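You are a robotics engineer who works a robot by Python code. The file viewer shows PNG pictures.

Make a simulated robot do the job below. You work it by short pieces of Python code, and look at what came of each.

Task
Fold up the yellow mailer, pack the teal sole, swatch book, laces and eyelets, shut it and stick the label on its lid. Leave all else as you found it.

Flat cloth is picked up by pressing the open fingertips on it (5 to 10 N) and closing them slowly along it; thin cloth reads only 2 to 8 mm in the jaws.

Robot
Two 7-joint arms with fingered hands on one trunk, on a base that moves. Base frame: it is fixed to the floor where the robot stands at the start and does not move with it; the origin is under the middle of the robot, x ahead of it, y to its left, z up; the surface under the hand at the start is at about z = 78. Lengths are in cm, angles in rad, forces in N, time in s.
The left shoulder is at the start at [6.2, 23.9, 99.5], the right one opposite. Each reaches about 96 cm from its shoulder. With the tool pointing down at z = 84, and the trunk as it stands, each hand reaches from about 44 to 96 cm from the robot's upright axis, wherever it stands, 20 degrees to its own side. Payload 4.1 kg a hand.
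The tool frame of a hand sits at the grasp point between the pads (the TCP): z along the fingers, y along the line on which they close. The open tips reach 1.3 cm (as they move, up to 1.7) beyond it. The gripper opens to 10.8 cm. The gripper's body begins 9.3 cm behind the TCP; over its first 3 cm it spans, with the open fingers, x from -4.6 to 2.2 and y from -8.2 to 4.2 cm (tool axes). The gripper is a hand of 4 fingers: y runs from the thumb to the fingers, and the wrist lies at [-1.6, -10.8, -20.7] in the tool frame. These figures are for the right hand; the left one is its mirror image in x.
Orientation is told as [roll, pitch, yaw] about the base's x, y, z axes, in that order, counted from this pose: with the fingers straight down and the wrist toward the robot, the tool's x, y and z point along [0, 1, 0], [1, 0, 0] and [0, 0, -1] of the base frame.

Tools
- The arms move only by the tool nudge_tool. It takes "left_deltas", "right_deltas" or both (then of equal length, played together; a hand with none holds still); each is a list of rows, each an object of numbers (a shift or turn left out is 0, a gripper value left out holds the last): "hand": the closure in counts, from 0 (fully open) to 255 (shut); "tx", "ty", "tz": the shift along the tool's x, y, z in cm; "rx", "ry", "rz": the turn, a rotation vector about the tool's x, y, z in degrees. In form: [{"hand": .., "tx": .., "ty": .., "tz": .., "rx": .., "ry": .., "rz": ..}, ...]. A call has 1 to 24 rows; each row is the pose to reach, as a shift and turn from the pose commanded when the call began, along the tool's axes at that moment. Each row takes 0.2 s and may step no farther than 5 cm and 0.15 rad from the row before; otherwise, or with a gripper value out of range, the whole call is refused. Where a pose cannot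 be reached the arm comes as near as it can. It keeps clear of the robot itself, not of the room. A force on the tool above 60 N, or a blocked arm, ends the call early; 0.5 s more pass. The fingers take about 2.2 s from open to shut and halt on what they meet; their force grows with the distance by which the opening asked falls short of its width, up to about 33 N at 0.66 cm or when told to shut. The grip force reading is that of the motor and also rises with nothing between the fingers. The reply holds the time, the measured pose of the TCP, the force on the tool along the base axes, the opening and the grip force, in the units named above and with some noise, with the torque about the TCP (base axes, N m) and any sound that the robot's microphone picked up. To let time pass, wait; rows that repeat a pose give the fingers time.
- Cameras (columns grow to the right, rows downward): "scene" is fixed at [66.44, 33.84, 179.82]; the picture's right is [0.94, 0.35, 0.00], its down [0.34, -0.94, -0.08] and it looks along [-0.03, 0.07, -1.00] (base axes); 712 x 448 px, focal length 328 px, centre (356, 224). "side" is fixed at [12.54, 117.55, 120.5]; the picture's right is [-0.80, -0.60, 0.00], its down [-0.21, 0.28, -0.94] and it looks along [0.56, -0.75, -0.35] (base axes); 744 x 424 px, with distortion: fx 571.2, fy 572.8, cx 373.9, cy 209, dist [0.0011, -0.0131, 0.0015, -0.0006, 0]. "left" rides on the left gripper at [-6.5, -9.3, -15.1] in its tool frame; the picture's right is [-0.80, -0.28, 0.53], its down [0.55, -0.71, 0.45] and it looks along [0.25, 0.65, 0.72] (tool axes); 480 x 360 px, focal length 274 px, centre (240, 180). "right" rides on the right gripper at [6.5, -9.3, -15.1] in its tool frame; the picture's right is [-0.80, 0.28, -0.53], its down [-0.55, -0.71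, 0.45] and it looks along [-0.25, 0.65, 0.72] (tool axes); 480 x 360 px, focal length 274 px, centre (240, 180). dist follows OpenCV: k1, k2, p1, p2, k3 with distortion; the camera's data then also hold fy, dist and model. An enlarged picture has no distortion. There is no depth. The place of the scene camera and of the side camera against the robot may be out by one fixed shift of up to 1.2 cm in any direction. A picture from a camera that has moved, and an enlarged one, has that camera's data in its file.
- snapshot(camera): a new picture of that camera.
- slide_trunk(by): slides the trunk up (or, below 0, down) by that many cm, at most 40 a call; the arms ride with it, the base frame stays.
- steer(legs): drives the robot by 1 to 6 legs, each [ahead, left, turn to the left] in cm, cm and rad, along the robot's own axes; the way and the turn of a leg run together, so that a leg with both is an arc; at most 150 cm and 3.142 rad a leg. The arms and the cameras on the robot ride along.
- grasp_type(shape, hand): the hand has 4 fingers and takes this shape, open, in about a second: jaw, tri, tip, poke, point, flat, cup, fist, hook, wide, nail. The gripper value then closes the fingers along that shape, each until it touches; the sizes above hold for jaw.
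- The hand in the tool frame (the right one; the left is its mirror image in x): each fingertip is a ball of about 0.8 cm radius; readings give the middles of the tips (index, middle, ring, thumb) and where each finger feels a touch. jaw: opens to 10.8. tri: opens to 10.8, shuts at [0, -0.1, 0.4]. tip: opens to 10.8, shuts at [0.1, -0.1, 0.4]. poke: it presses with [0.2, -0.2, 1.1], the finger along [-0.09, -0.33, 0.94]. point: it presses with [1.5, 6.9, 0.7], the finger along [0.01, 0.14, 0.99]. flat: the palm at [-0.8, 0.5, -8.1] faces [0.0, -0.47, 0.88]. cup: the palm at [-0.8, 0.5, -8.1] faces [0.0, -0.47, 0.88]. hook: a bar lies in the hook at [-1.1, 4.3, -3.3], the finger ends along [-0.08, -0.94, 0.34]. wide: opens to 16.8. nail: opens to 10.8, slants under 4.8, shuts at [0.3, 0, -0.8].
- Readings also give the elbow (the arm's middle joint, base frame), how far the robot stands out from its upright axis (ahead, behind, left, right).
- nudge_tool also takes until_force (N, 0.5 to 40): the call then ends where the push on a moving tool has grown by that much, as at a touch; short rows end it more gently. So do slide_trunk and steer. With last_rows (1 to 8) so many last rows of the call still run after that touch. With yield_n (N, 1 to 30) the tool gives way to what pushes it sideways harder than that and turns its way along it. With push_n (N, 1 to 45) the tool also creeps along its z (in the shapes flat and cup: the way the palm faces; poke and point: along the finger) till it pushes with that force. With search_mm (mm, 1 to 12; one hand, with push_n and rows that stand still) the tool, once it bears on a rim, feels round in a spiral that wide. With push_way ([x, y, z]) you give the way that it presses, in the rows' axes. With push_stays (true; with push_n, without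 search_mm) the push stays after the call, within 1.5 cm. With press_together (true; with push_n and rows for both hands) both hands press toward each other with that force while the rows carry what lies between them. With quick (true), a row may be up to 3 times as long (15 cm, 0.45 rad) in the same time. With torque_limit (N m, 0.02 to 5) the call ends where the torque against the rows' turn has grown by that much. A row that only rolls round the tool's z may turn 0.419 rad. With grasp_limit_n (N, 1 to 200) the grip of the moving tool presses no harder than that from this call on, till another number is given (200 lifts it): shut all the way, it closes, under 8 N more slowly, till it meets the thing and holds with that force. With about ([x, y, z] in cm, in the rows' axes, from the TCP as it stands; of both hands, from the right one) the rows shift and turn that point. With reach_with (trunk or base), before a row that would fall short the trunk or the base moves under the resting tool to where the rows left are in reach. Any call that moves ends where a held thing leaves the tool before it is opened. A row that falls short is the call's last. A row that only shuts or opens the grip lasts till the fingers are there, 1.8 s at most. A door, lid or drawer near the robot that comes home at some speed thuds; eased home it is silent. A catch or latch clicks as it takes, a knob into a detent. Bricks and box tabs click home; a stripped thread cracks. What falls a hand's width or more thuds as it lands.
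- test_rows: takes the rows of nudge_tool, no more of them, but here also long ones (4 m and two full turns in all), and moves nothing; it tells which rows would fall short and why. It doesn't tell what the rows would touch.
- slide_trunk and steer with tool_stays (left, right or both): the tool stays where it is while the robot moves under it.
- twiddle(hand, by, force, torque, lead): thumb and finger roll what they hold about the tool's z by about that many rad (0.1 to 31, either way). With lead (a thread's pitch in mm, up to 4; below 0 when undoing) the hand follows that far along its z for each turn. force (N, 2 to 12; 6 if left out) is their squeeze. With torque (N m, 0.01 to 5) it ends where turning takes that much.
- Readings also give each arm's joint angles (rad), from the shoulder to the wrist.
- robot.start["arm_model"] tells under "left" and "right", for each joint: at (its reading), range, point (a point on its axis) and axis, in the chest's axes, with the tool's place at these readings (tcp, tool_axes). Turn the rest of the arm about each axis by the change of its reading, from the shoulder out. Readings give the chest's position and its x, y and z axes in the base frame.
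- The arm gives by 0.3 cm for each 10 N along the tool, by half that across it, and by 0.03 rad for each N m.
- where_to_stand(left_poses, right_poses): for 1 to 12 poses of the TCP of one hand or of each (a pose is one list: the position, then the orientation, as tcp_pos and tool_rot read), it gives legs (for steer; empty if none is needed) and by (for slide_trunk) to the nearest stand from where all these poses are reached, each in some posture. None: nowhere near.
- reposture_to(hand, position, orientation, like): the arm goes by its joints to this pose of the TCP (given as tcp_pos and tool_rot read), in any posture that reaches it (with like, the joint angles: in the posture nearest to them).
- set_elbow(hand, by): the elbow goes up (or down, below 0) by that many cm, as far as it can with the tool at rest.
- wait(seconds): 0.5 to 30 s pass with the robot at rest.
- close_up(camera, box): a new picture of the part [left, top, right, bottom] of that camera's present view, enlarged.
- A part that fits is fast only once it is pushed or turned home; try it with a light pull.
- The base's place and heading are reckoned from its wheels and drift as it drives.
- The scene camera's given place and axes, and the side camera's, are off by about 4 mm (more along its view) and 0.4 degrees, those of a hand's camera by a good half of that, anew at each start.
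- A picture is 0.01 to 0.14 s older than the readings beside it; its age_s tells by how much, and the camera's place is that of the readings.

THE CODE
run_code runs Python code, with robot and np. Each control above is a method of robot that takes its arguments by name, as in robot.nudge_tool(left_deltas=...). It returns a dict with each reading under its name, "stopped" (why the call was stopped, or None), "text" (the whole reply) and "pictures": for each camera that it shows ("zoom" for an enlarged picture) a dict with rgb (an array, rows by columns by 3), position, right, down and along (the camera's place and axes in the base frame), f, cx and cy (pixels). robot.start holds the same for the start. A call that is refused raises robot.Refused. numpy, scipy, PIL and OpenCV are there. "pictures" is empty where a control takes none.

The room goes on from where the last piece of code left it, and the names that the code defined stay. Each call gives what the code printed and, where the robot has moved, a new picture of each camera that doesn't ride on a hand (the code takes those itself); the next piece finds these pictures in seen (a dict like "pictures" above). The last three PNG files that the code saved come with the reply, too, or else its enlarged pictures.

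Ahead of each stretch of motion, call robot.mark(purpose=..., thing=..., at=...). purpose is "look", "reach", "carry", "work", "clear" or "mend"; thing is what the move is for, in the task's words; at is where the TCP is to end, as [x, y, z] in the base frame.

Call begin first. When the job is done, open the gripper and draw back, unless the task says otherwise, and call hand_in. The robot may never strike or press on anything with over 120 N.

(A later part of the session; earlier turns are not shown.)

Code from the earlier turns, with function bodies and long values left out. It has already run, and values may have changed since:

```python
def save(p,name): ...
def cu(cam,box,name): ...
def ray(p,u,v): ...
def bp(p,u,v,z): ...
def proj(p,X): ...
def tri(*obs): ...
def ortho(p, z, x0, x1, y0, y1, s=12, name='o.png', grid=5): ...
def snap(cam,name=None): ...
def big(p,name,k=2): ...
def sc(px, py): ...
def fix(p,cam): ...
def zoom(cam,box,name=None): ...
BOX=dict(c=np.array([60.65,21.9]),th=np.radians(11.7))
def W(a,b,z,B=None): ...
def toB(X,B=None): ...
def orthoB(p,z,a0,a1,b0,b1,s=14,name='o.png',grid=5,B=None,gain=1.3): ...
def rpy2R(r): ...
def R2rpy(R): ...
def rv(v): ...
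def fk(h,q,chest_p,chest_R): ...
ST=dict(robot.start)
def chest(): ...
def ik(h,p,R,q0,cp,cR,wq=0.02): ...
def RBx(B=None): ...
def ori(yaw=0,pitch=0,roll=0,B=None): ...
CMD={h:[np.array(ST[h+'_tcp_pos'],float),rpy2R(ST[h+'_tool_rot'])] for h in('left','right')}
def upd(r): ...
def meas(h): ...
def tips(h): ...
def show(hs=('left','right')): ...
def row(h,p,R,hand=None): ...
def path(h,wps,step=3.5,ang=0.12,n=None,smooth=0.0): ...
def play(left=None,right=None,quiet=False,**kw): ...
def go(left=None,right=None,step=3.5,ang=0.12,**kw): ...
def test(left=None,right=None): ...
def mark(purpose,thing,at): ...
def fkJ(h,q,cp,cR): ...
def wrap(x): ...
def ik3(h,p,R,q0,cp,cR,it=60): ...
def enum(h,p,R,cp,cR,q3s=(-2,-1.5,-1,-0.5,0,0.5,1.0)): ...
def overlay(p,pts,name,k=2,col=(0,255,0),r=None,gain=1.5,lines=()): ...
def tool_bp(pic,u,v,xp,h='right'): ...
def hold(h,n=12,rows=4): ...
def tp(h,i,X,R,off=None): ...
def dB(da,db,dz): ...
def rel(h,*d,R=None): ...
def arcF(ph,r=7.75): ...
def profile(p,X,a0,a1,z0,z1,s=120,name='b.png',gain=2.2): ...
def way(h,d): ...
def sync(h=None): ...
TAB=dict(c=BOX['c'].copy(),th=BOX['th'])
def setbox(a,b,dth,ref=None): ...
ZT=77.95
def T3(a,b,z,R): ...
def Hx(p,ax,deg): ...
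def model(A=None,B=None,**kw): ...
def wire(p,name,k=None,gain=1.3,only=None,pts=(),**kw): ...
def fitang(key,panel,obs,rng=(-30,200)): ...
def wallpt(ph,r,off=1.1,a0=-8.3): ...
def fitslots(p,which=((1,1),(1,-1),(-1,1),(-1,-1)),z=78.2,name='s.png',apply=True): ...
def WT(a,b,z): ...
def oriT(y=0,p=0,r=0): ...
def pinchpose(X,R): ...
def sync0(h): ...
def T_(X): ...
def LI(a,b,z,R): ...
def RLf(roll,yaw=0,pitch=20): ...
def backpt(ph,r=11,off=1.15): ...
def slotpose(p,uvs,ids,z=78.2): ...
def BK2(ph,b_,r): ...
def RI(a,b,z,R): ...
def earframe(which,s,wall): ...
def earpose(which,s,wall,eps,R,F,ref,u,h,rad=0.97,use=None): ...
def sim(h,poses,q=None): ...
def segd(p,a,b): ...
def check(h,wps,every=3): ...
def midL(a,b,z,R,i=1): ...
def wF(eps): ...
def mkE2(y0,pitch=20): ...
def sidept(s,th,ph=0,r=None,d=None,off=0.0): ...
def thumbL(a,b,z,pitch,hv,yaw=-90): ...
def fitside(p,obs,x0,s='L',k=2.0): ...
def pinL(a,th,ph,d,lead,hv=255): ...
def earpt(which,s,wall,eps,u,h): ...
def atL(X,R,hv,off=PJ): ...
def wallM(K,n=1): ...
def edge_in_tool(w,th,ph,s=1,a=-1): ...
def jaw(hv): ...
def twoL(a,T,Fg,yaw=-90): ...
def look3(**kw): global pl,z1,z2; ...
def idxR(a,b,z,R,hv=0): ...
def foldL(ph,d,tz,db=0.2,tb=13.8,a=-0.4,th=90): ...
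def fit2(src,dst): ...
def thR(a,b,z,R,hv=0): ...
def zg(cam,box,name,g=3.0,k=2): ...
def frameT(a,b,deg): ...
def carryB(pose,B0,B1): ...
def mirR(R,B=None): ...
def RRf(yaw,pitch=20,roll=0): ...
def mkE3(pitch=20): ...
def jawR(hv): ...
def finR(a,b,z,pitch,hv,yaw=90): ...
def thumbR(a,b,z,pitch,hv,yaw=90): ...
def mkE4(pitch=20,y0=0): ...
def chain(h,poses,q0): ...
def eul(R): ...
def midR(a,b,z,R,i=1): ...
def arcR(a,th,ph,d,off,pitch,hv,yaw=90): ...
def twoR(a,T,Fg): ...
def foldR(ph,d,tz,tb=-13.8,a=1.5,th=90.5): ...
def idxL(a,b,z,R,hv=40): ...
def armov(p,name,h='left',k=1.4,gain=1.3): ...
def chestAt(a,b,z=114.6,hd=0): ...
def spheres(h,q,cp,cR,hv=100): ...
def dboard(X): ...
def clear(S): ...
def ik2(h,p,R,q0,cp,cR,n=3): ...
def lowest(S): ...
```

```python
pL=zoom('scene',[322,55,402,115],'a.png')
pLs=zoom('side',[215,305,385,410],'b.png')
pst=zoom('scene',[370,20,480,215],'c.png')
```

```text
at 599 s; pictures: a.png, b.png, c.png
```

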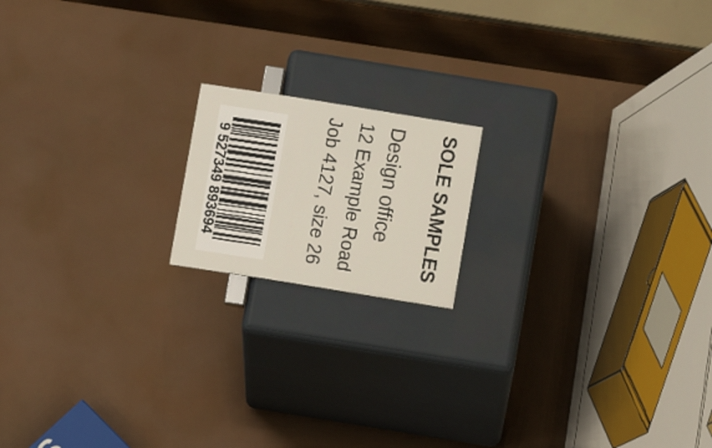

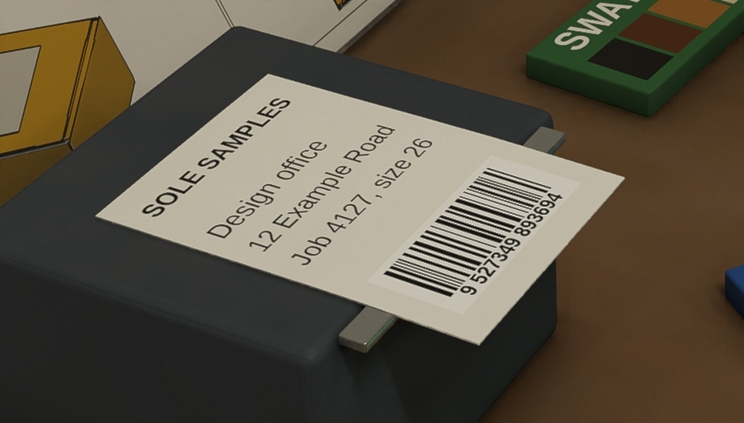

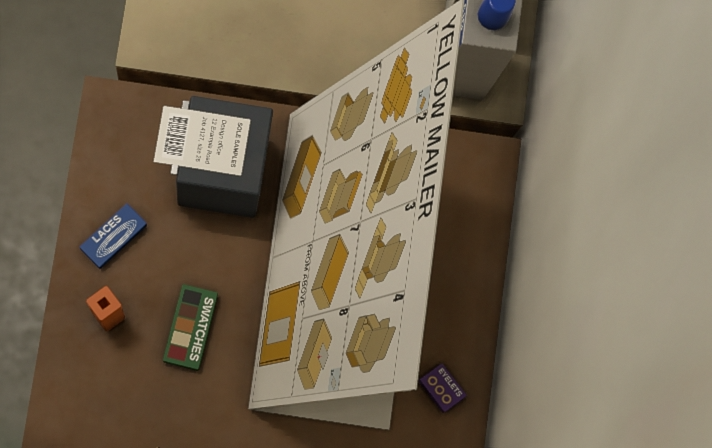

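```python
LAB=[]
for n,u1,u2 in[('near-left',(201,83.5),(481,345)),('near-right',(170,264.5),(626,178)),('far-right',(453.5,309),(268,74)),('far-left',(483,127.5),(95,216)),('bar left',(265,66),(366,345)),('bar right',(225,302),(565,133))]:
    X,res=tri((pL,*u1),(pLs,*u2)); LAB.append(X); print(n,T_(X),res)
print('len',np.linalg.norm(LAB[0]-LAB[3]),np.linalg.norm(LAB[0]-LAB[1]))
def dlid(X,B):
    x=toB(X,B); z=x[2]; 
    w=18.6 if z<102 else 11.3
    if z<93: w=np.interp(z,[78,86,87.6,89.6,93.1],[13,13,14.9,16.6,18.6])
    d1=np.linalg.norm([x[0]-9.1,max(abs(x[1])-w,0),max(z-109.6,0)])
    d2=np.linalg.norm([x[0]-9.1,max(abs(x[1])-18.6,0),max(z-99.5,93-z,0)])
    return min(d1,d2)
def clear2(S,B):
    o=clear(S); d=[(round(float(dlid(X,B)-r),1),n) for X,r,n in S]; o['lid']=min(d); return o
ST1=(-45,-11); B2=frameT(8,-9,0); cp,cR=chestAt(*ST1)
def chk(h,name,p,R,seed,hv=100):
    q,e,m=ik2(h,p,R,seed,cp,cR); S=spheres(h,q,cp,cR,hv)
    print(h[0],name,np.round(q,2),'e',round(e,1),'m',round(m,2),T_(fk(h,q,cp,cR)[2][3]).round(),clear2(S,B2)); return q
sL=[1.5,0.9,-1.9,1.8,1.2,-0.7,1.5]
q=chk('left','swatch',WT(3.2,38.45,79.3),oriT(-5.3),sL)
q=chk('left','laces',WT(-9.2,49.45,79.3),oriT(-37.2),sL)
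q=chk('left','place',WT(9,-9,82),oriT(0),sL)
q=chk('left','eyelets',WT(38.1,35.1,79.3),oriT(57,5,15),[1.37,0.82,-1.86,1.11,1.02,-1.28,1.74],130)
q=chk('left','tuck',WT(17,-14,107),oriT(0,15),sL,200)
q=chk('left','label pick',WT(-4.5,64,87),oriT(0,80),sL,200)
q=chk('left','label pick45',WT(-4.5,64,87),oriT(0,55),sL,200)
q=chk('left','label place',WT(3.5,-9,88),oriT(0,70),sL,200)
sR=ST['right_joint angles']
q=chk('right','wall',W(1.2,-12.5,82.6,B2),ori(90,-10,0,B2),sR,255)
q=chk('right','sole',WT(20.2,-34.5,79.5),oriT(102),q,60)
q=chk('right','place',WT(9,-9,80),oriT(0),sL)
q=chk('right','tuck',WT(17,-4,107),oriT(0,0),sL,200)
q=chk('right','tuck fold',WT(12,-6,102.5),oriT(0,90),q,200)
q=chk('right','corner',WT(15,-9,101),oriT(0,-35),sL,100)
q=chk('right','shut',WT(1.5,-9,86),oriT(0,20),q,100)
```

```text
near-left [-4.36 64.94 85.83] [array([-2.8,  1.1]), array([-5.2, -0.4])]
near-right [-4.43 57.38 85.77] [array([-2.4,  0.8]), array([-3.9, -0.2])]
far-right [ 6.93 57.16 85.82] [array([-3.8,  1.9]), array([-5.8, -0.8])]
far-left [ 7.02 64.71 85.88] [array([-3.9,  2.3]), array([-7. , -1.1])]
bar left [-1.93 66.05 85.81] [array([-2.5,  1.2]), array([-4.8, -0.5])]
bar right [-2.03 56.18 85.77] [array([-2.1,  0.8]), array([-3.4, -0.2])]
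len 11.377331506600179 7.555772066309583
l swatch [ 0.87  1.77 -1.73  2.05  0.11 -0.29  1.61] e 0.0 m 0.46 [-32.  50. 122.] {'board': (4.1, 'fing'), 'wall': (34.6, 'fing'), 'lid': (29.3, 'fing')}
l laces [ 0.79  1.94 -1.9   1.8   0.27  0.49  0.86] e 0.0 m 0.62 [-37.  49. 126.] {'board': (15.0, 'fing'), 'wall': (46.7, 'fing'), 'lid': (42.2, 'fing')}
l place [ 1.43  0.68 -1.8   2.21  0.58 -1.4   2.08] e 0.0 m 0.31 [  0.  25. 114.] {'board': (22.2, 'upper'), 'wall': (29.0, 'fing'), 'lid': (1.3, 'fing')}
l eyelets [ 1.33  0.44 -2.13  0.37  1.5  -1.08  1.39] e 0.5 m 0.33 [  1.  18. 107.] {'board': (4.1, 'wrist'), 'wall': (1.8, 'fing'), 'lid': (4.5, 'link')}
l tuck [ 1.95  0.72 -1.73  2.14  0.91 -1.35  2.01] e 0.0 m 0.37 [ -3.  20. 134.] {'board': (36.2, 'upper'), 'wall': (24.2, 'fing'), 'lid': (0.9, 'tip')}
l label pick [-0.49  1.42 -0.46  1.38 -1.57 -1.34  2.99] e 9.4 m 0.01 [-45.  50. 109.] {'board': (17.4, 'tip'), 'wall': (46.6, 'tip'), 'lid': (50.6, 'upper')}
l label pick45 [-0.85  1.46  0.03  1.55 -1.57 -0.77  2.99] e 8.0 m 0.01 [-49.  50. 114.] {'board': (16.8, 'tip'), 'wall': (46.0, 'tip'), 'lid': (51.2, 'upper')}
l label place [ 0.42  0.46 -1.4   1.94 -1.39 -1.53  1.62] e 0.0 m 0.48 [-21.  26.  83.] {'board': (26.9, 'upper'), 'wall': (39.4, 'tip'), 'lid': (11.7, 'tip')}
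r wall [ 1.69  0.88 -2.15  1.7  -0.72  0.48  2.03] e 0.0 m 0.42 [ -3. -52. 125.] {'board': (44.9, 'hand'), 'wall': (27.0, 'link'), 'lid': (2.8, 'hand')}
r sole [ 1.31  0.92 -1.82  1.07 -0.51  1.06  1.29] e 0.0 m 0.75 [ -5. -56. 113.] {'board': (54.7, 'fing'), 'wall': (16.0, 'wrist'), 'lid': (5.0, 'hand')}
r place [ 1.43  0.55 -1.81  2.11  0.6  -1.42  2.12] e 0.0 m 0.41 [  1. -42. 113.] {'board': (34.5, 'cam'), 'wall': (29.0, 'fing'), 'lid': (1.3, 'fing')}
r tuck [ 2.04  0.61 -1.7   1.91  1.32 -1.22  1.81] e 0.0 m 0.61 [ -3. -38. 136.] {'board': (31.4, 'fing'), 'wall': (23.1, 'fing'), 'lid': (1.0, 'tip')}
r tuck fold [ 0.8   0.33 -1.35  1.75 -1.38 -1.55  1.62] e 0.0 m 0.45 [ -9. -41.  90.] {'board': (32.5, 'cam'), 'wall': (31.5, 'tip'), 'lid': (3.8, 'tip')}
r corner [ 1.85  0.6  -1.58  1.58  1.89 -1.35  1.29] e 0.0 m 0.66 [ -0. -39. 130.] {'board': (33.7, 'cam'), 'wall': (20.4, 'hand'), 'lid': (-0.5, 'hand')}
r shut [ 1.66  0.37 -2.08  2.42  0.44 -1.83  2.61] e 0.0 m 0.1 [  2. -34. 119.] {'board': (36.8, 'tip'), 'wall': (35.6, 'upper'), 'lid': (10.3, 'fing')}
at 599 s; pictures: none, as the robot has not moved
```

```python
B1=dict(BOX); B2=frameT(5,-9,1.5)
sync('left'); sync0('right')
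R0=(CMD['right'][0]+dB(0,0,0.0),CMD['right'][1])
c1=toB(np.r_[B1['c'],0],TAB)
DR=[carryB(R0,B1,frameT(c1[0]+(5-c1[0])*t,c1[1]+(-9-c1[1])*t,-10+11.5*t)) for t in(0.25,0.5,0.75,1)]
pm,Rm=meas('left')
LU=[(pm+dB(-1,0.5,4),Rm),(WT(-19,8,96),oriT(-85,5,5)),(WT(-20,24,97),oriT(-75,3,0))]
for h,w in(('right',DR),('left',LU)):
    r=robot.test_rows(**{h+'_deltas':[row(h,x[0],x[1]) for x in w]}); print(r['text'].split('\n')[0])
# try a direct way on to above the swatch book (as it will lie after the drive)
preL=(WT(2.5-23,38.5+11.2,92),oriT(-5.3))
for mid in([(WT(-20,24,97),oriT(-60,0,0))],[(WT(-20,24,97),oriT(-70,-15,0)),(WT(-20,40,95),oriT(-35,-15,0))],[(WT(-20,24,97),oriT(-70,20,0)),(WT(-20,40,95),oriT(-35,20,0))],[(WT(-14,24,95),oriT(-70,0,-15)),(WT(-14,40,93),oriT(-35,0,-15))]):
    w=LU[:2]+mid+[preL]
    r=robot.test_rows(left_deltas=[row('left',x[0],x[1]) for x in w]); print(r['text'].split('\n')[0])
    S=sim('left',path('left',w,step=2)); print('   ',[np.round(s[0][4:],1).tolist() for s in S[::5]],round(S[-1][2],2))
```

```text
every row is in reach
every row is in reach
left hand would fall short: row 3, 4 (row 3: joint 3, 5 at its end (1 is at the shoulder); short by 6.8 cm and 0.175 rad; another posture of the arm reaches the last pose; with reach_with the robot looks for a place from which the rows are in reach)
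    [[2.4, 0.4, -0.8], [2.4, 0.2, -0.7], [2.4, 0.0, -0.6], [2.7, -0.1, -0.8], [2.9, 0.1, -1.0], [2.9, 0.7, -3.0]] 0.24
every row is in reach
    [[2.4, 0.4, -0.8], [2.4, 0.2, -0.7], [2.4, -0.1, -0.6], [2.3, -0.3, -0.5], [1.7, -0.6, 0.1], [1.4, -0.7, 0.3]] 0.07
every row is in reach
    [[2.4, 0.4, -0.8], [2.4, 0.2, -0.7], [2.3, -0.0, -0.7], [2.5, -0.3, -0.9], [2.2, -0.2, -0.7], [1.0, -0.2, 0.4]] 0.0
every row is in reach
    [[2.4, 0.4, -0.8], [2.4, 0.2, -0.7], [2.3, -0.2, -0.6], [2.5, -0.6, -0.7], [2.5, -0.6, -0.6], [2.2, -0.4, -0.2], [1.0, -0.6, 0.7]] 0.02
at 599 s; pictures: scene, side
```

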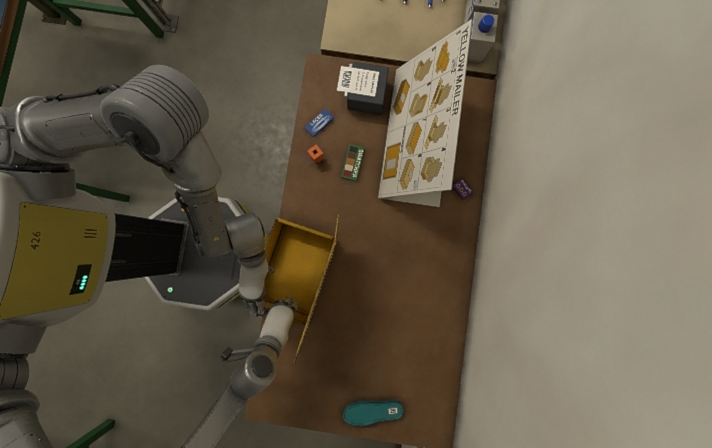

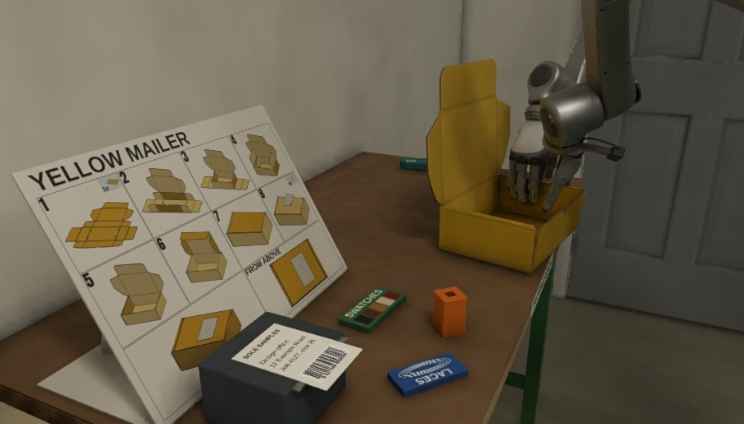

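```python
wl=LU[:2]+[(WT(-20,24,97),oriT(-70,-15,0),70),(WT(-20,40,95),oriT(-35,-15,0),90),(preL[0],preL[1],95)]
lp1=path('left',wl[:1],step=1.6); sc=CMD['left']; CMD['left']=[wl[0][0],wl[0][1]]; lp2=path('left',wl[1:],step=3.2,ang=0.1); CMD['left']=sc
rp=[(R0[0],R0[1],255)]*len(lp1)+path('right',DR,n=len(lp2))
print(len(lp1),len(lp2))
mark('carry','yellow mailer',DR[-1][0])
r=play(left=lp1+lp2,right=rp,grasp_limit_n=200)
BOX.update(B2)
pz=zoom('scene',[260,230,400,370]); orthoB(pz,86.0,-13,13,-18,18,s=26,name='a.png',grid=2,gain=1.5)
```

```text
4 21
t 605.6 stopped: None
left box [-19.38  43.85  94.23] cmd [-19.24  43.87  92.  ] F(box) [-0.1  0.5 -0.8] w 6.78 grip 0.1 q [ 1.78  2.11 -2.16  2.4   1.   -0.67  0.77] elb [-63.  47. 125.]
   tips [[-15.26, 43.43, 93.74], [-15.31, 45.23, 93.83], [-15.41, 46.86, 94.26], [-23.54, 43.9, 94.0]]
right box [ 19.7  -21.6   82.61] cmd [ 19.75 -21.68  82.67] F(box) [ 0.1 -0.3  2.2] w 0.63 grip 32.8 q [ 1.56  0.78 -2.27  0.96 -0.07  0.98  1.29] elb [ -5. -43. 119.]
   tips [[18.65, -20.74, 82.15], [20.5, -20.28, 82.06], [22.13, -19.91, 82.54], [19.78, -22.41, 82.43]]
   > right_touch: [[0.94, 0.6, 0.48], [-1.03, 0.7, 0.39], [-2.71, 0.68, 0.05], [0.09, -0.31, 0.21]]
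   > left joints allow a turn about the tool's z of: [3.665, -2.094]
   > right joints allow a turn about the tool's z of: [4.014, -0.524]
at 606 s; pictures: scene, side, a.png
```

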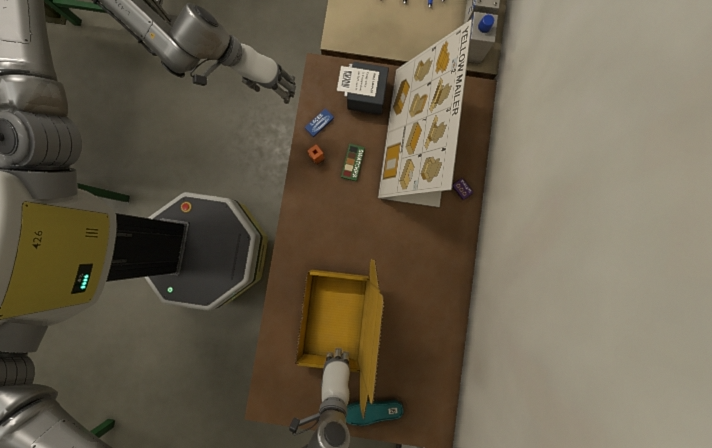

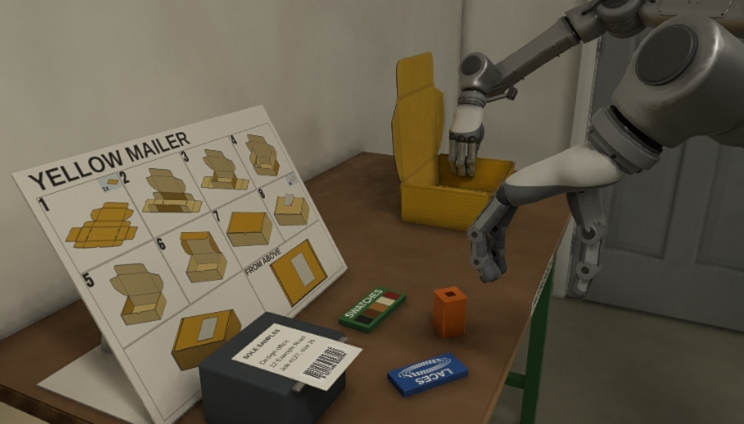

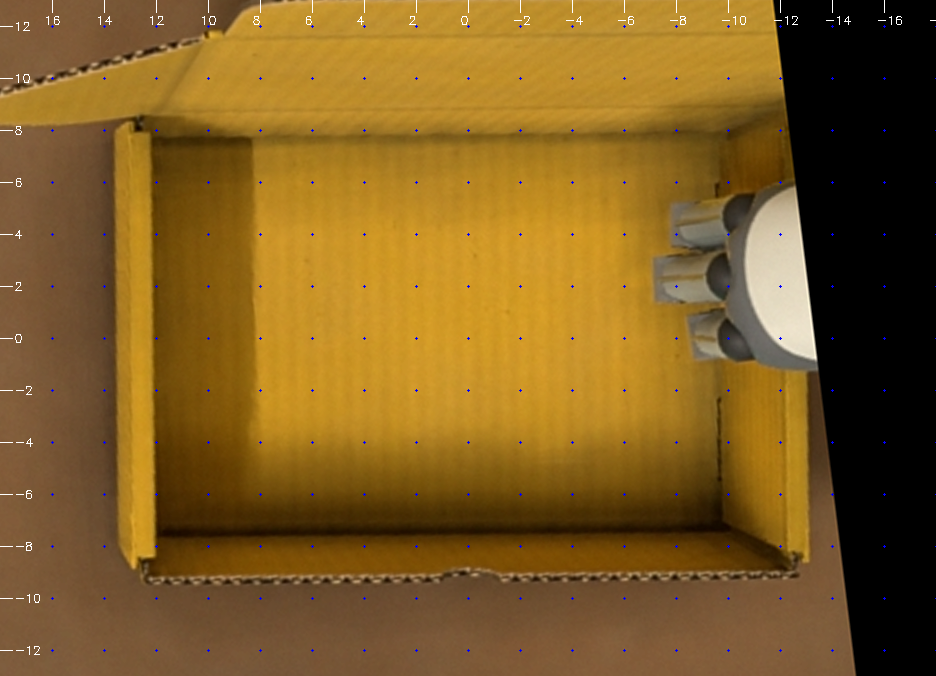

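```python
setbox(-0.12,0.0,0.3); sync0('left'); sync0('right')
p0,Rr=CMD['right']
wr=[(p0+dB(0,0.3,5.8),Rr,170),(WT(-2.5,-30.5,91),oriT(100),110)]
r=robot.test_rows(right_deltas=[row('right',x[0],x[1]) for x in wr]); print(r['text'].split('\n')[0])
mark('clear','yellow mailer',wr[-1][0])
play(right=[(p0,Rr,185)],quiet=True)
go(right=wr,step=2.5)
before={h:meas(h)[0] for h in('left','right')}
mark('reach','teal sole',WT(20.5,-41.5,91))
r=robot.steer(legs=[[23,-11,0.0]]); upd(r); sync0('left'); sync0('right'); show()
print(ST['robot x, y, heading'],T_(np.r_[ST['robot x, y, heading'][:2],0]),T_(meas('left')[0]),T_(meas('right')[0]))
pl=snap('left','b.png'); pr=snap('right','c.png')
```

```text
BOX in table frame [ 4.88 -9.  ] 1.8
every row is in reach
t 609.7 stopped: None
right box [ -8.15 -21.34  91.06] cmd [ -8.05 -21.25  91.  ] F(box) [-0.2 -0.1  0.3] w 5.98 grip 0.1 q [ 1.66  1.15 -2.18  1.29 -0.27  1.1   1.2 ] elb [-35. -38. 125.]
   tips [[-9.68, -17.74, 90.58], [-7.78, -17.42, 90.63], [-6.05, -17.16, 90.94], [-7.13, -25.17, 90.79]]
   > right joints allow a turn about the tool's z of: [1.222, -4.712]
t 612.2 stopped: None
left box [-1.04 47.56 94.22] cmd [-1.04 47.56 94.22] F(box) [ 0.4  0.  -0.7] w 6.77 grip 0.1 q [ 1.78  2.11 -2.17  2.4   0.99 -0.67  0.78] elb [-43.  60. 125.]
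   tips [[2.91, 46.31, 93.71], [3.23, 48.08, 93.8], [3.47, 49.69, 94.24], [-5.09, 48.47, 94.0]]
right box [ 14.57 -33.27  91.09] cmd [ 14.57 -33.27  91.09] F(box) [-0.7 -0.2 -1.1] w 5.98 grip 0.0 q [ 1.66  1.15 -2.18  1.28 -0.27  1.11  1.2 ] elb [-13. -50. 125.]
   tips [[13.05, -29.67, 90.61], [14.95, -29.35, 90.65], [16.68, -29.09, 90.96], [15.58, -37.1, 90.81]]
[20.94, 2.48, 0.203] [-42.82 -10.96   0.  ] [ 2.35 38.5  94.22] [ 20.49 -41.8   91.09]
at 612 s; pictures: scene, side, b.png, c.png
```

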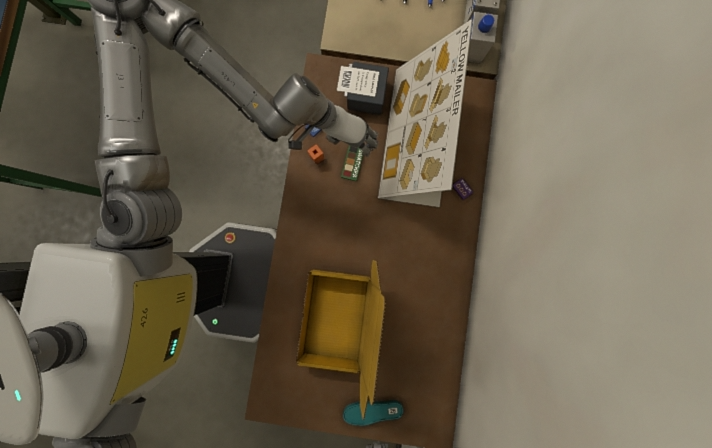

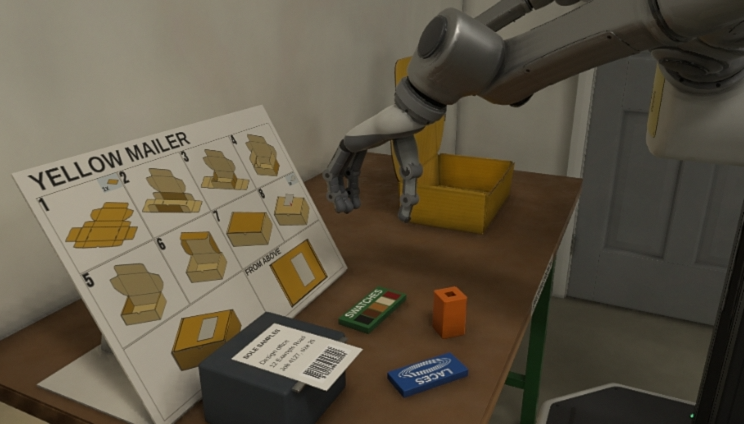

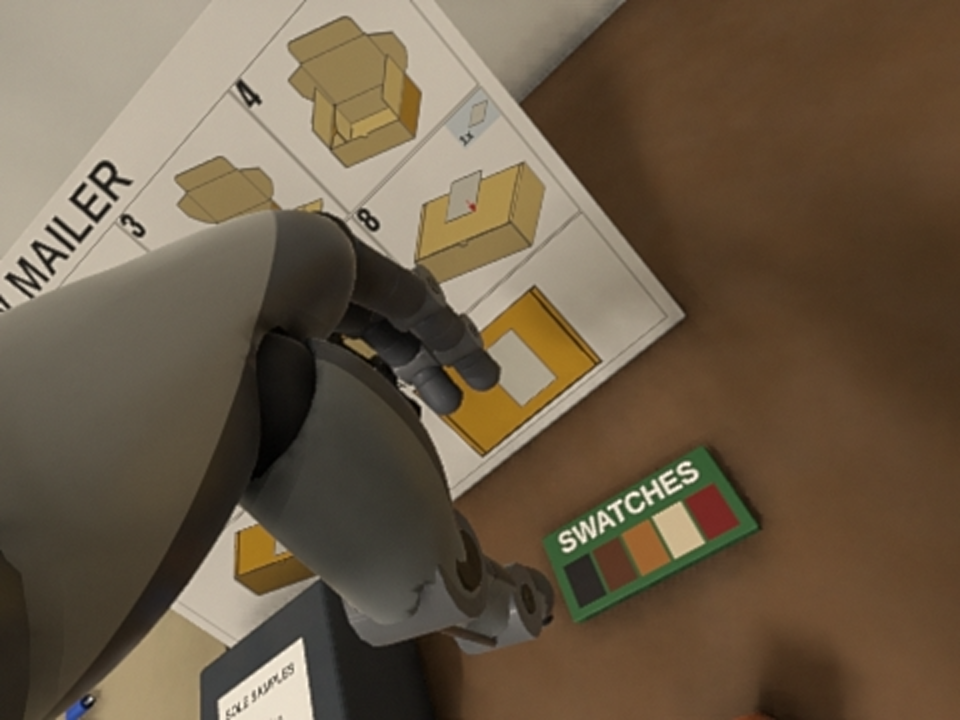

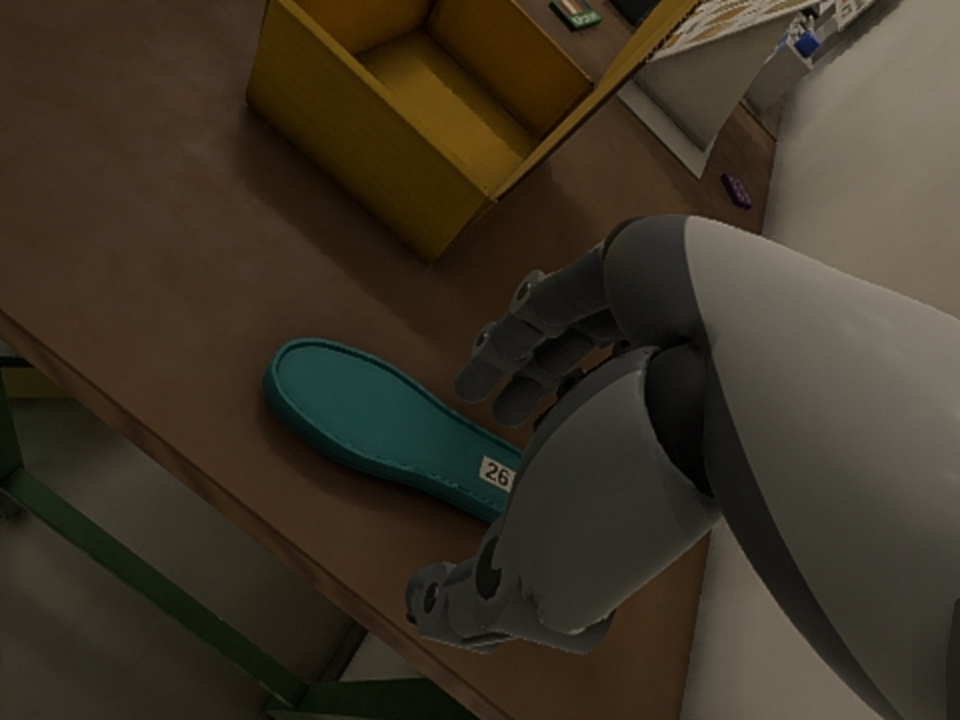

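```python
orthoB(pl,79.15,-4,10,30,47,s=40,name='a.png',B=TAB,grid=1,gain=1.3)
orthoB(pr,80.2,8,32,-44,-26,s=36,name='b.png',B=TAB,grid=2,gain=2.0)
pb=zg('right',[295,0,405,115],'c.png',g=2.0,k=2)
```

```text
at 612 s; pictures: a.png, b.png, c.png
```

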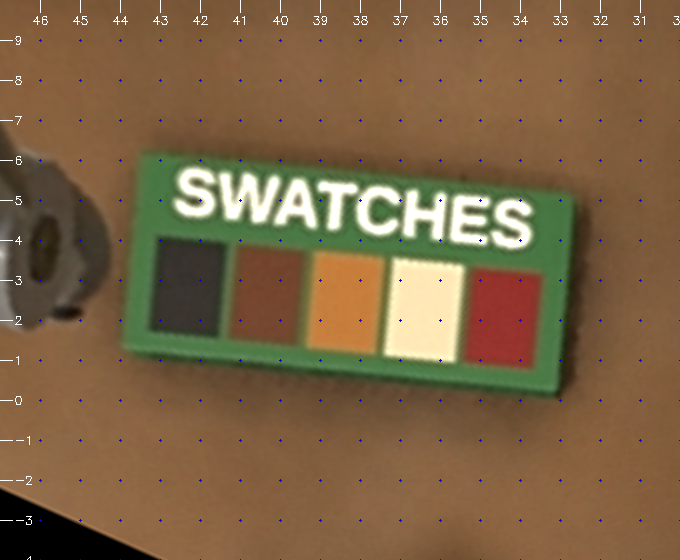

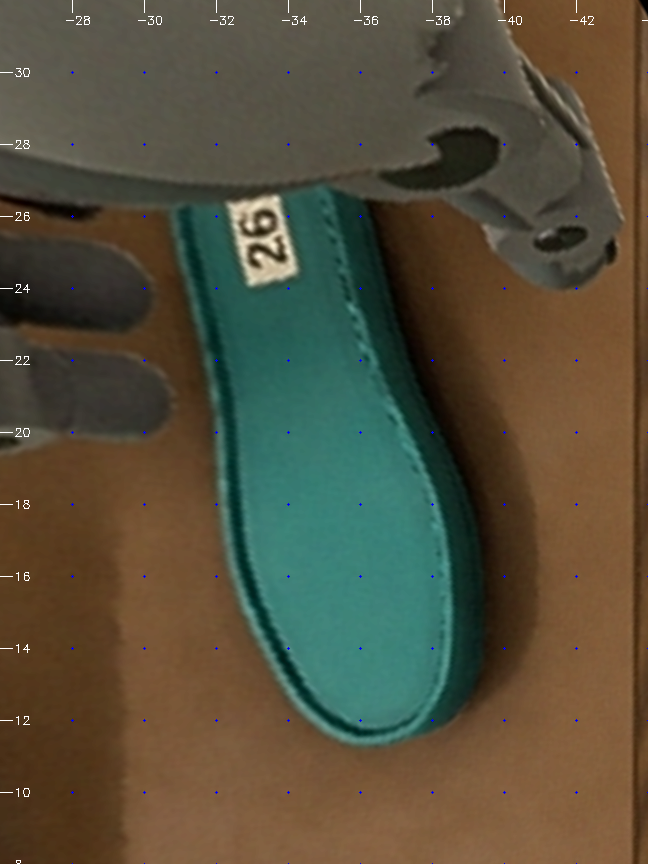

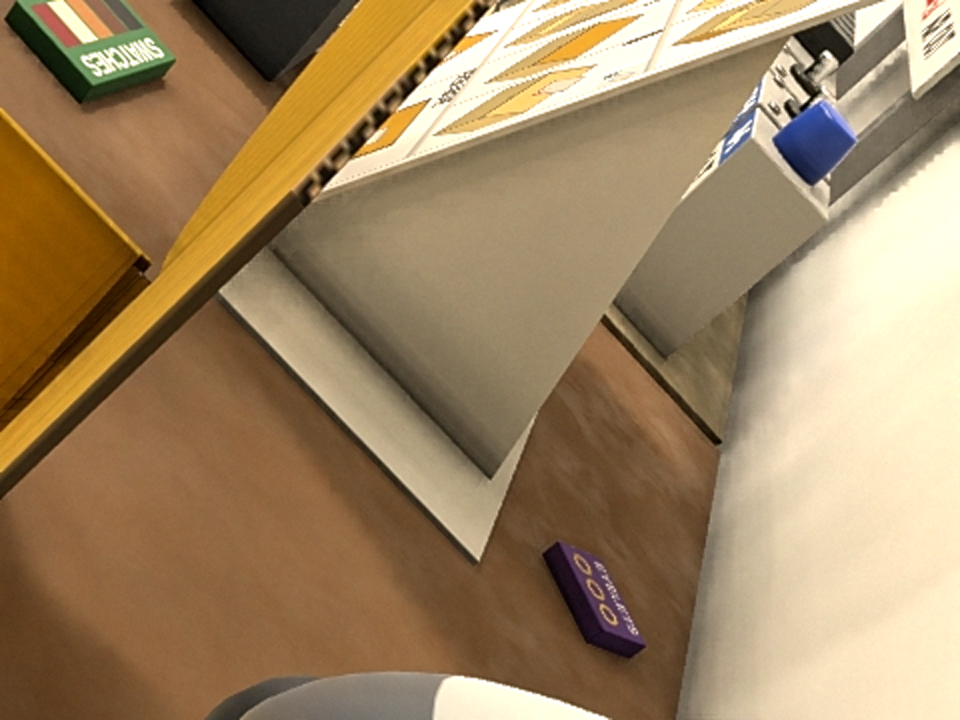

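```python
Rs=oriT(103); gR=(WT(19.6,-35.0,79.7),Rs,70)
wr=[(WT(20.2,-37.5,86),Rs,70),(WT(19.6,-35.0,82.5),Rs,70),gR]
Rw=oriT(-5.4); gL=(WT(3.2,38.3,80.2),Rw,95)
wl=[(WT(3.2,38.3,86),Rw,95),gL]
for h,w in(('right',wr),('left',wl)):
    r=robot.test_rows(**{h+'_deltas':[row(h,x[0],x[1]) for x in w]}); print(r['text'].split('\n')[0])
mark('reach','teal sole and swatch book',gR[0])
go(left=wl,right=wr,step=2.0)
print(T_(tips('left')),T_(tips('right')))
pl=snap('left','b.png'); pr=snap('right'); overlay(pr,tips('right'),'c.png',gain=2)
pd=zg('side',[300,220,480,350],'a.png',g=1.8,k=1)
```

```text
every row is in reach
every row is in reach
t 614.8 stopped: None
left box [ 0.1  47.17 80.22] cmd [-0.19 47.33 80.2 ] F(box) [-0.4  0.1 -0.3] w 6.77 grip 0.0 q [ 1.31  1.82 -2.23  2.1  -0.11 -0.28  1.81] elb [-33.  60. 124.]
   tips [[4.05, 45.89, 79.8], [4.37, 47.66, 79.81], [4.61, 49.3, 80.17], [-3.95, 48.06, 79.93]]
right box [ 13.8  -26.35  79.64] cmd [ 13.9  -26.45  79.7 ] F(box) [-0.7 -0.2  0.1] w 7.8 grip 0.1 q [ 1.48  1.   -2.13  1.3  -0.27  0.91  1.14] elb [ -9. -48. 119.]
   tips [[12.01, -22.09, 79.27], [13.75, -21.66, 79.2], [15.58, -21.27, 79.52], [15.26, -30.79, 79.37]]
   > left joints allow a turn about the tool's z of: [6.109, -1.92]
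   > right joints allow a turn about the tool's z of: [4.189, -6.283]
[[ 7.49 36.99 79.8 ]
 [ 7.75 38.77 79.81]
 [ 7.94 40.41 80.17]
 [-0.58 38.91 79.93]] [[ 17.58 -30.7   79.27]
 [ 19.3  -30.23  79.2 ]
 [ 21.12 -29.77  79.52]
 [ 21.1  -39.29  79.37]]
at 615 s; pictures: scene, side, b.png, c.png, a.png
```

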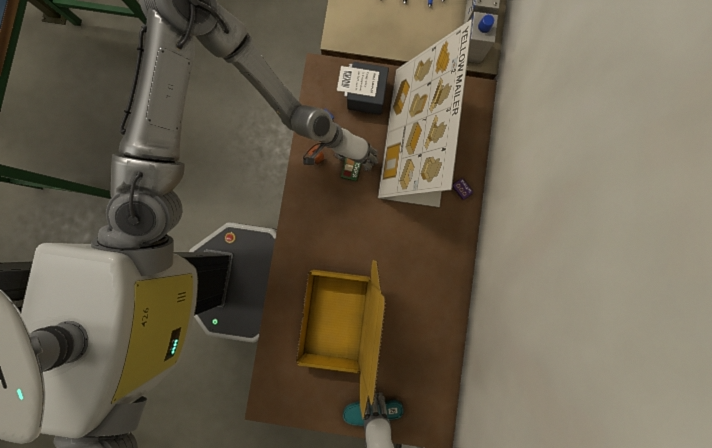

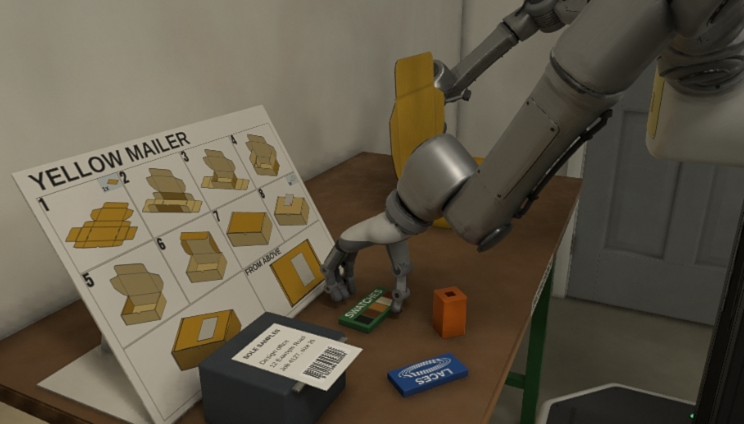

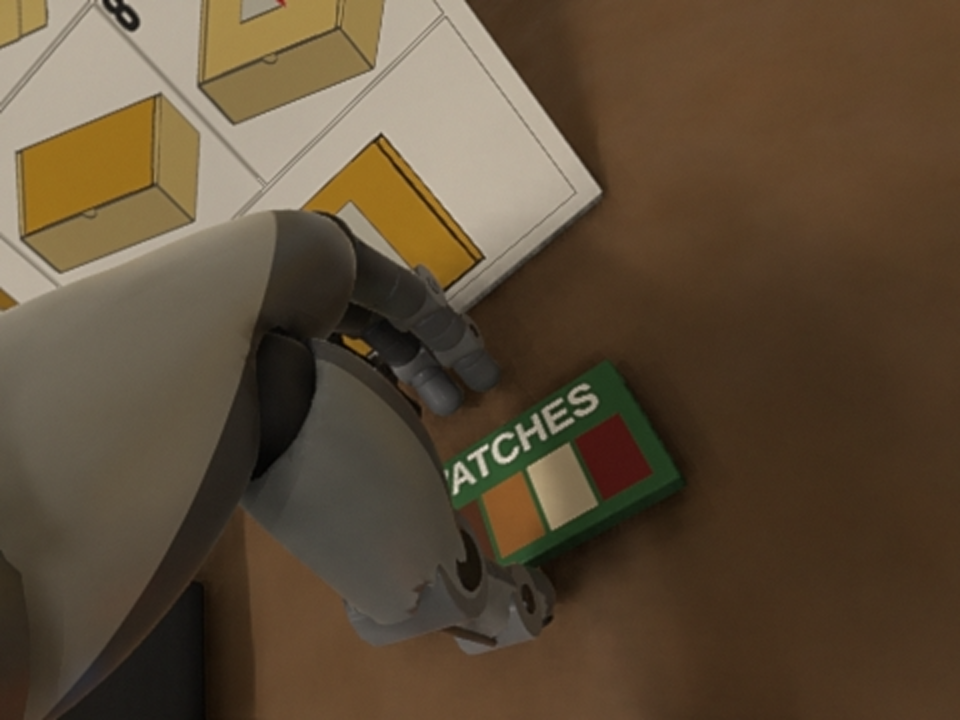

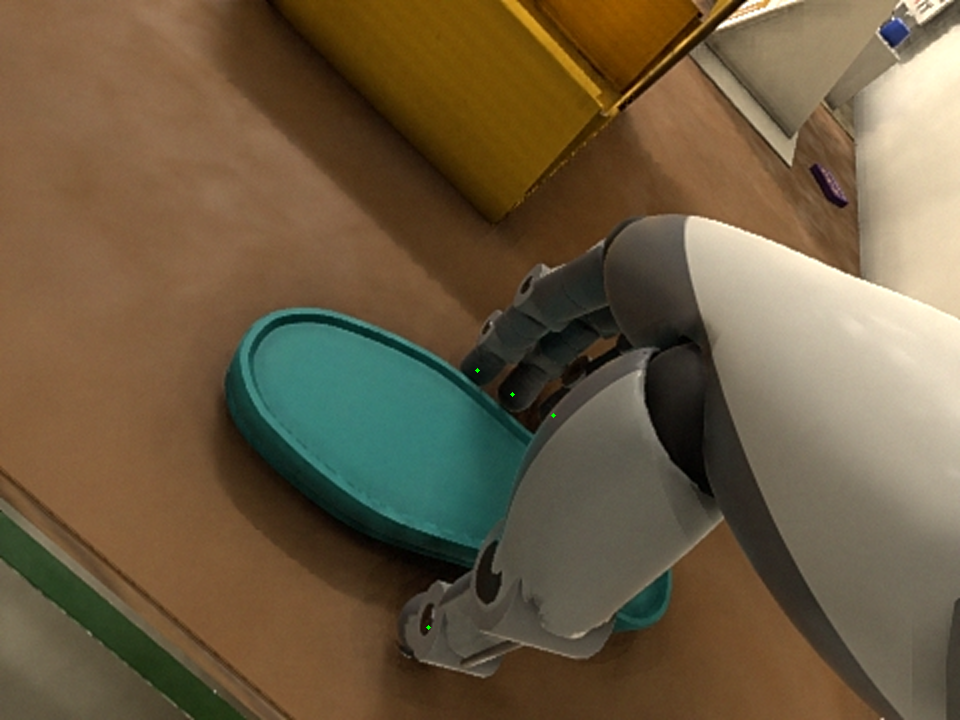

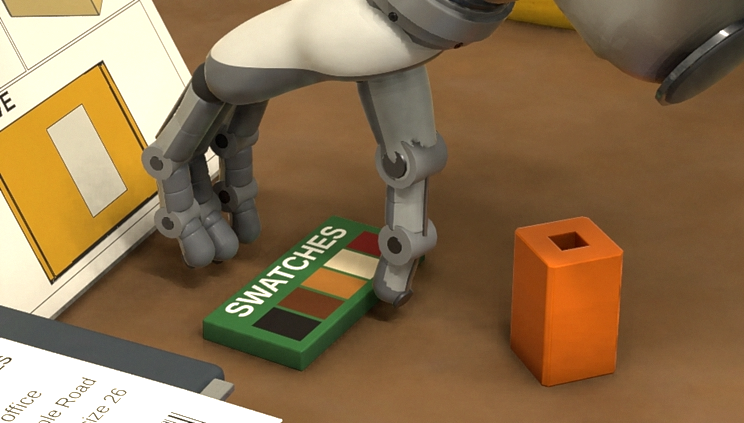

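```python
sync0('left')
r=go(left=[(WT(3.2,38.35,79.15),Rw,95)],step=0.35,until_force=3)
sync0('left')
pL_=CMD['left'][0].copy(); pL_[2]=max(pL_[2],79.2)
r=play(left=[(pL_,CMD['left'][1],255)],right=[(CMD['right'][0],CMD['right'][1],255)],grasp_limit_n=14)
pl=snap('left','b.png'); pr=snap('right'); overlay(pr,tips('right'),'c.png',gain=2)
pd=zg('side',[300,220,480,350],'a.png',g=1.8,k=1)
```

```text
t 616.0 stopped: None
left box [-0.3  47.43 79.19] cmd [-0.19 47.38 79.15] F(box) [-0.5 -0.4  2.5] w 6.72 grip 0.0 q [ 1.24  1.81 -2.18  2.07 -0.21 -0.26  1.91] elb [-33.  60. 124.]
   tips [[3.63, 46.02, 78.89], [3.97, 47.92, 78.8], [4.21, 49.55, 79.16], [-4.35, 48.33, 78.88]]
   > left_touch: [[-1.27, 4.4, 1.26], [1.21, 4.08, 1.27], -, -]
   > left joints allow a turn about the tool's z of: [0.175, -1.92]
t 618.1 stopped: None
left box [-0.34 47.48 79.2 ] cmd [-0.3  47.43 79.2 ] F(box) [ 2.1 -0.1  3.2] w 4.5 grip 14.3 q [ 1.24  1.82 -2.18  2.07 -0.22 -0.26  1.91] elb [-33.  60. 124.]
   tips [[2.38, 46.19, 78.75], [2.79, 48.07, 78.82], [2.96, 49.69, 79.27], [-3.35, 48.16, 78.9]]
right box [ 13.79 -26.36  79.64] cmd [ 13.9  -26.45  79.7 ] F(box) [-0.8 -0.6 -0.6] w 4.97 grip 14.4 q [ 1.48  1.   -2.13  1.3  -0.27  0.91  1.14] elb [ -9. -48. 119.]
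   tips [[12.25, -23.28, 79.27], [14.05, -23.09, 79.2], [15.85, -22.78, 79.68], [14.73, -29.58, 79.37]]
   > left_touch: [[-1.04, 2.61, 0.57], [1.06, 2.54, 0.41], [2.67, 2.53, 0.34], [0.28, -2.62, 0.28]]
   > right_touch: [[0.93, 2.93, 0.4], [-0.82, 2.62, 0.5], [-2.67, 2.45, -0.03], [-0.13, -2.83, 0.32]]
   > left joints allow a turn about the tool's z of: [0.175, -1.92]
   > right joints allow a turn about the tool's z of: [4.189, -6.283]
at 618 s; pictures: scene, side, b.png, c.png, a.png
```

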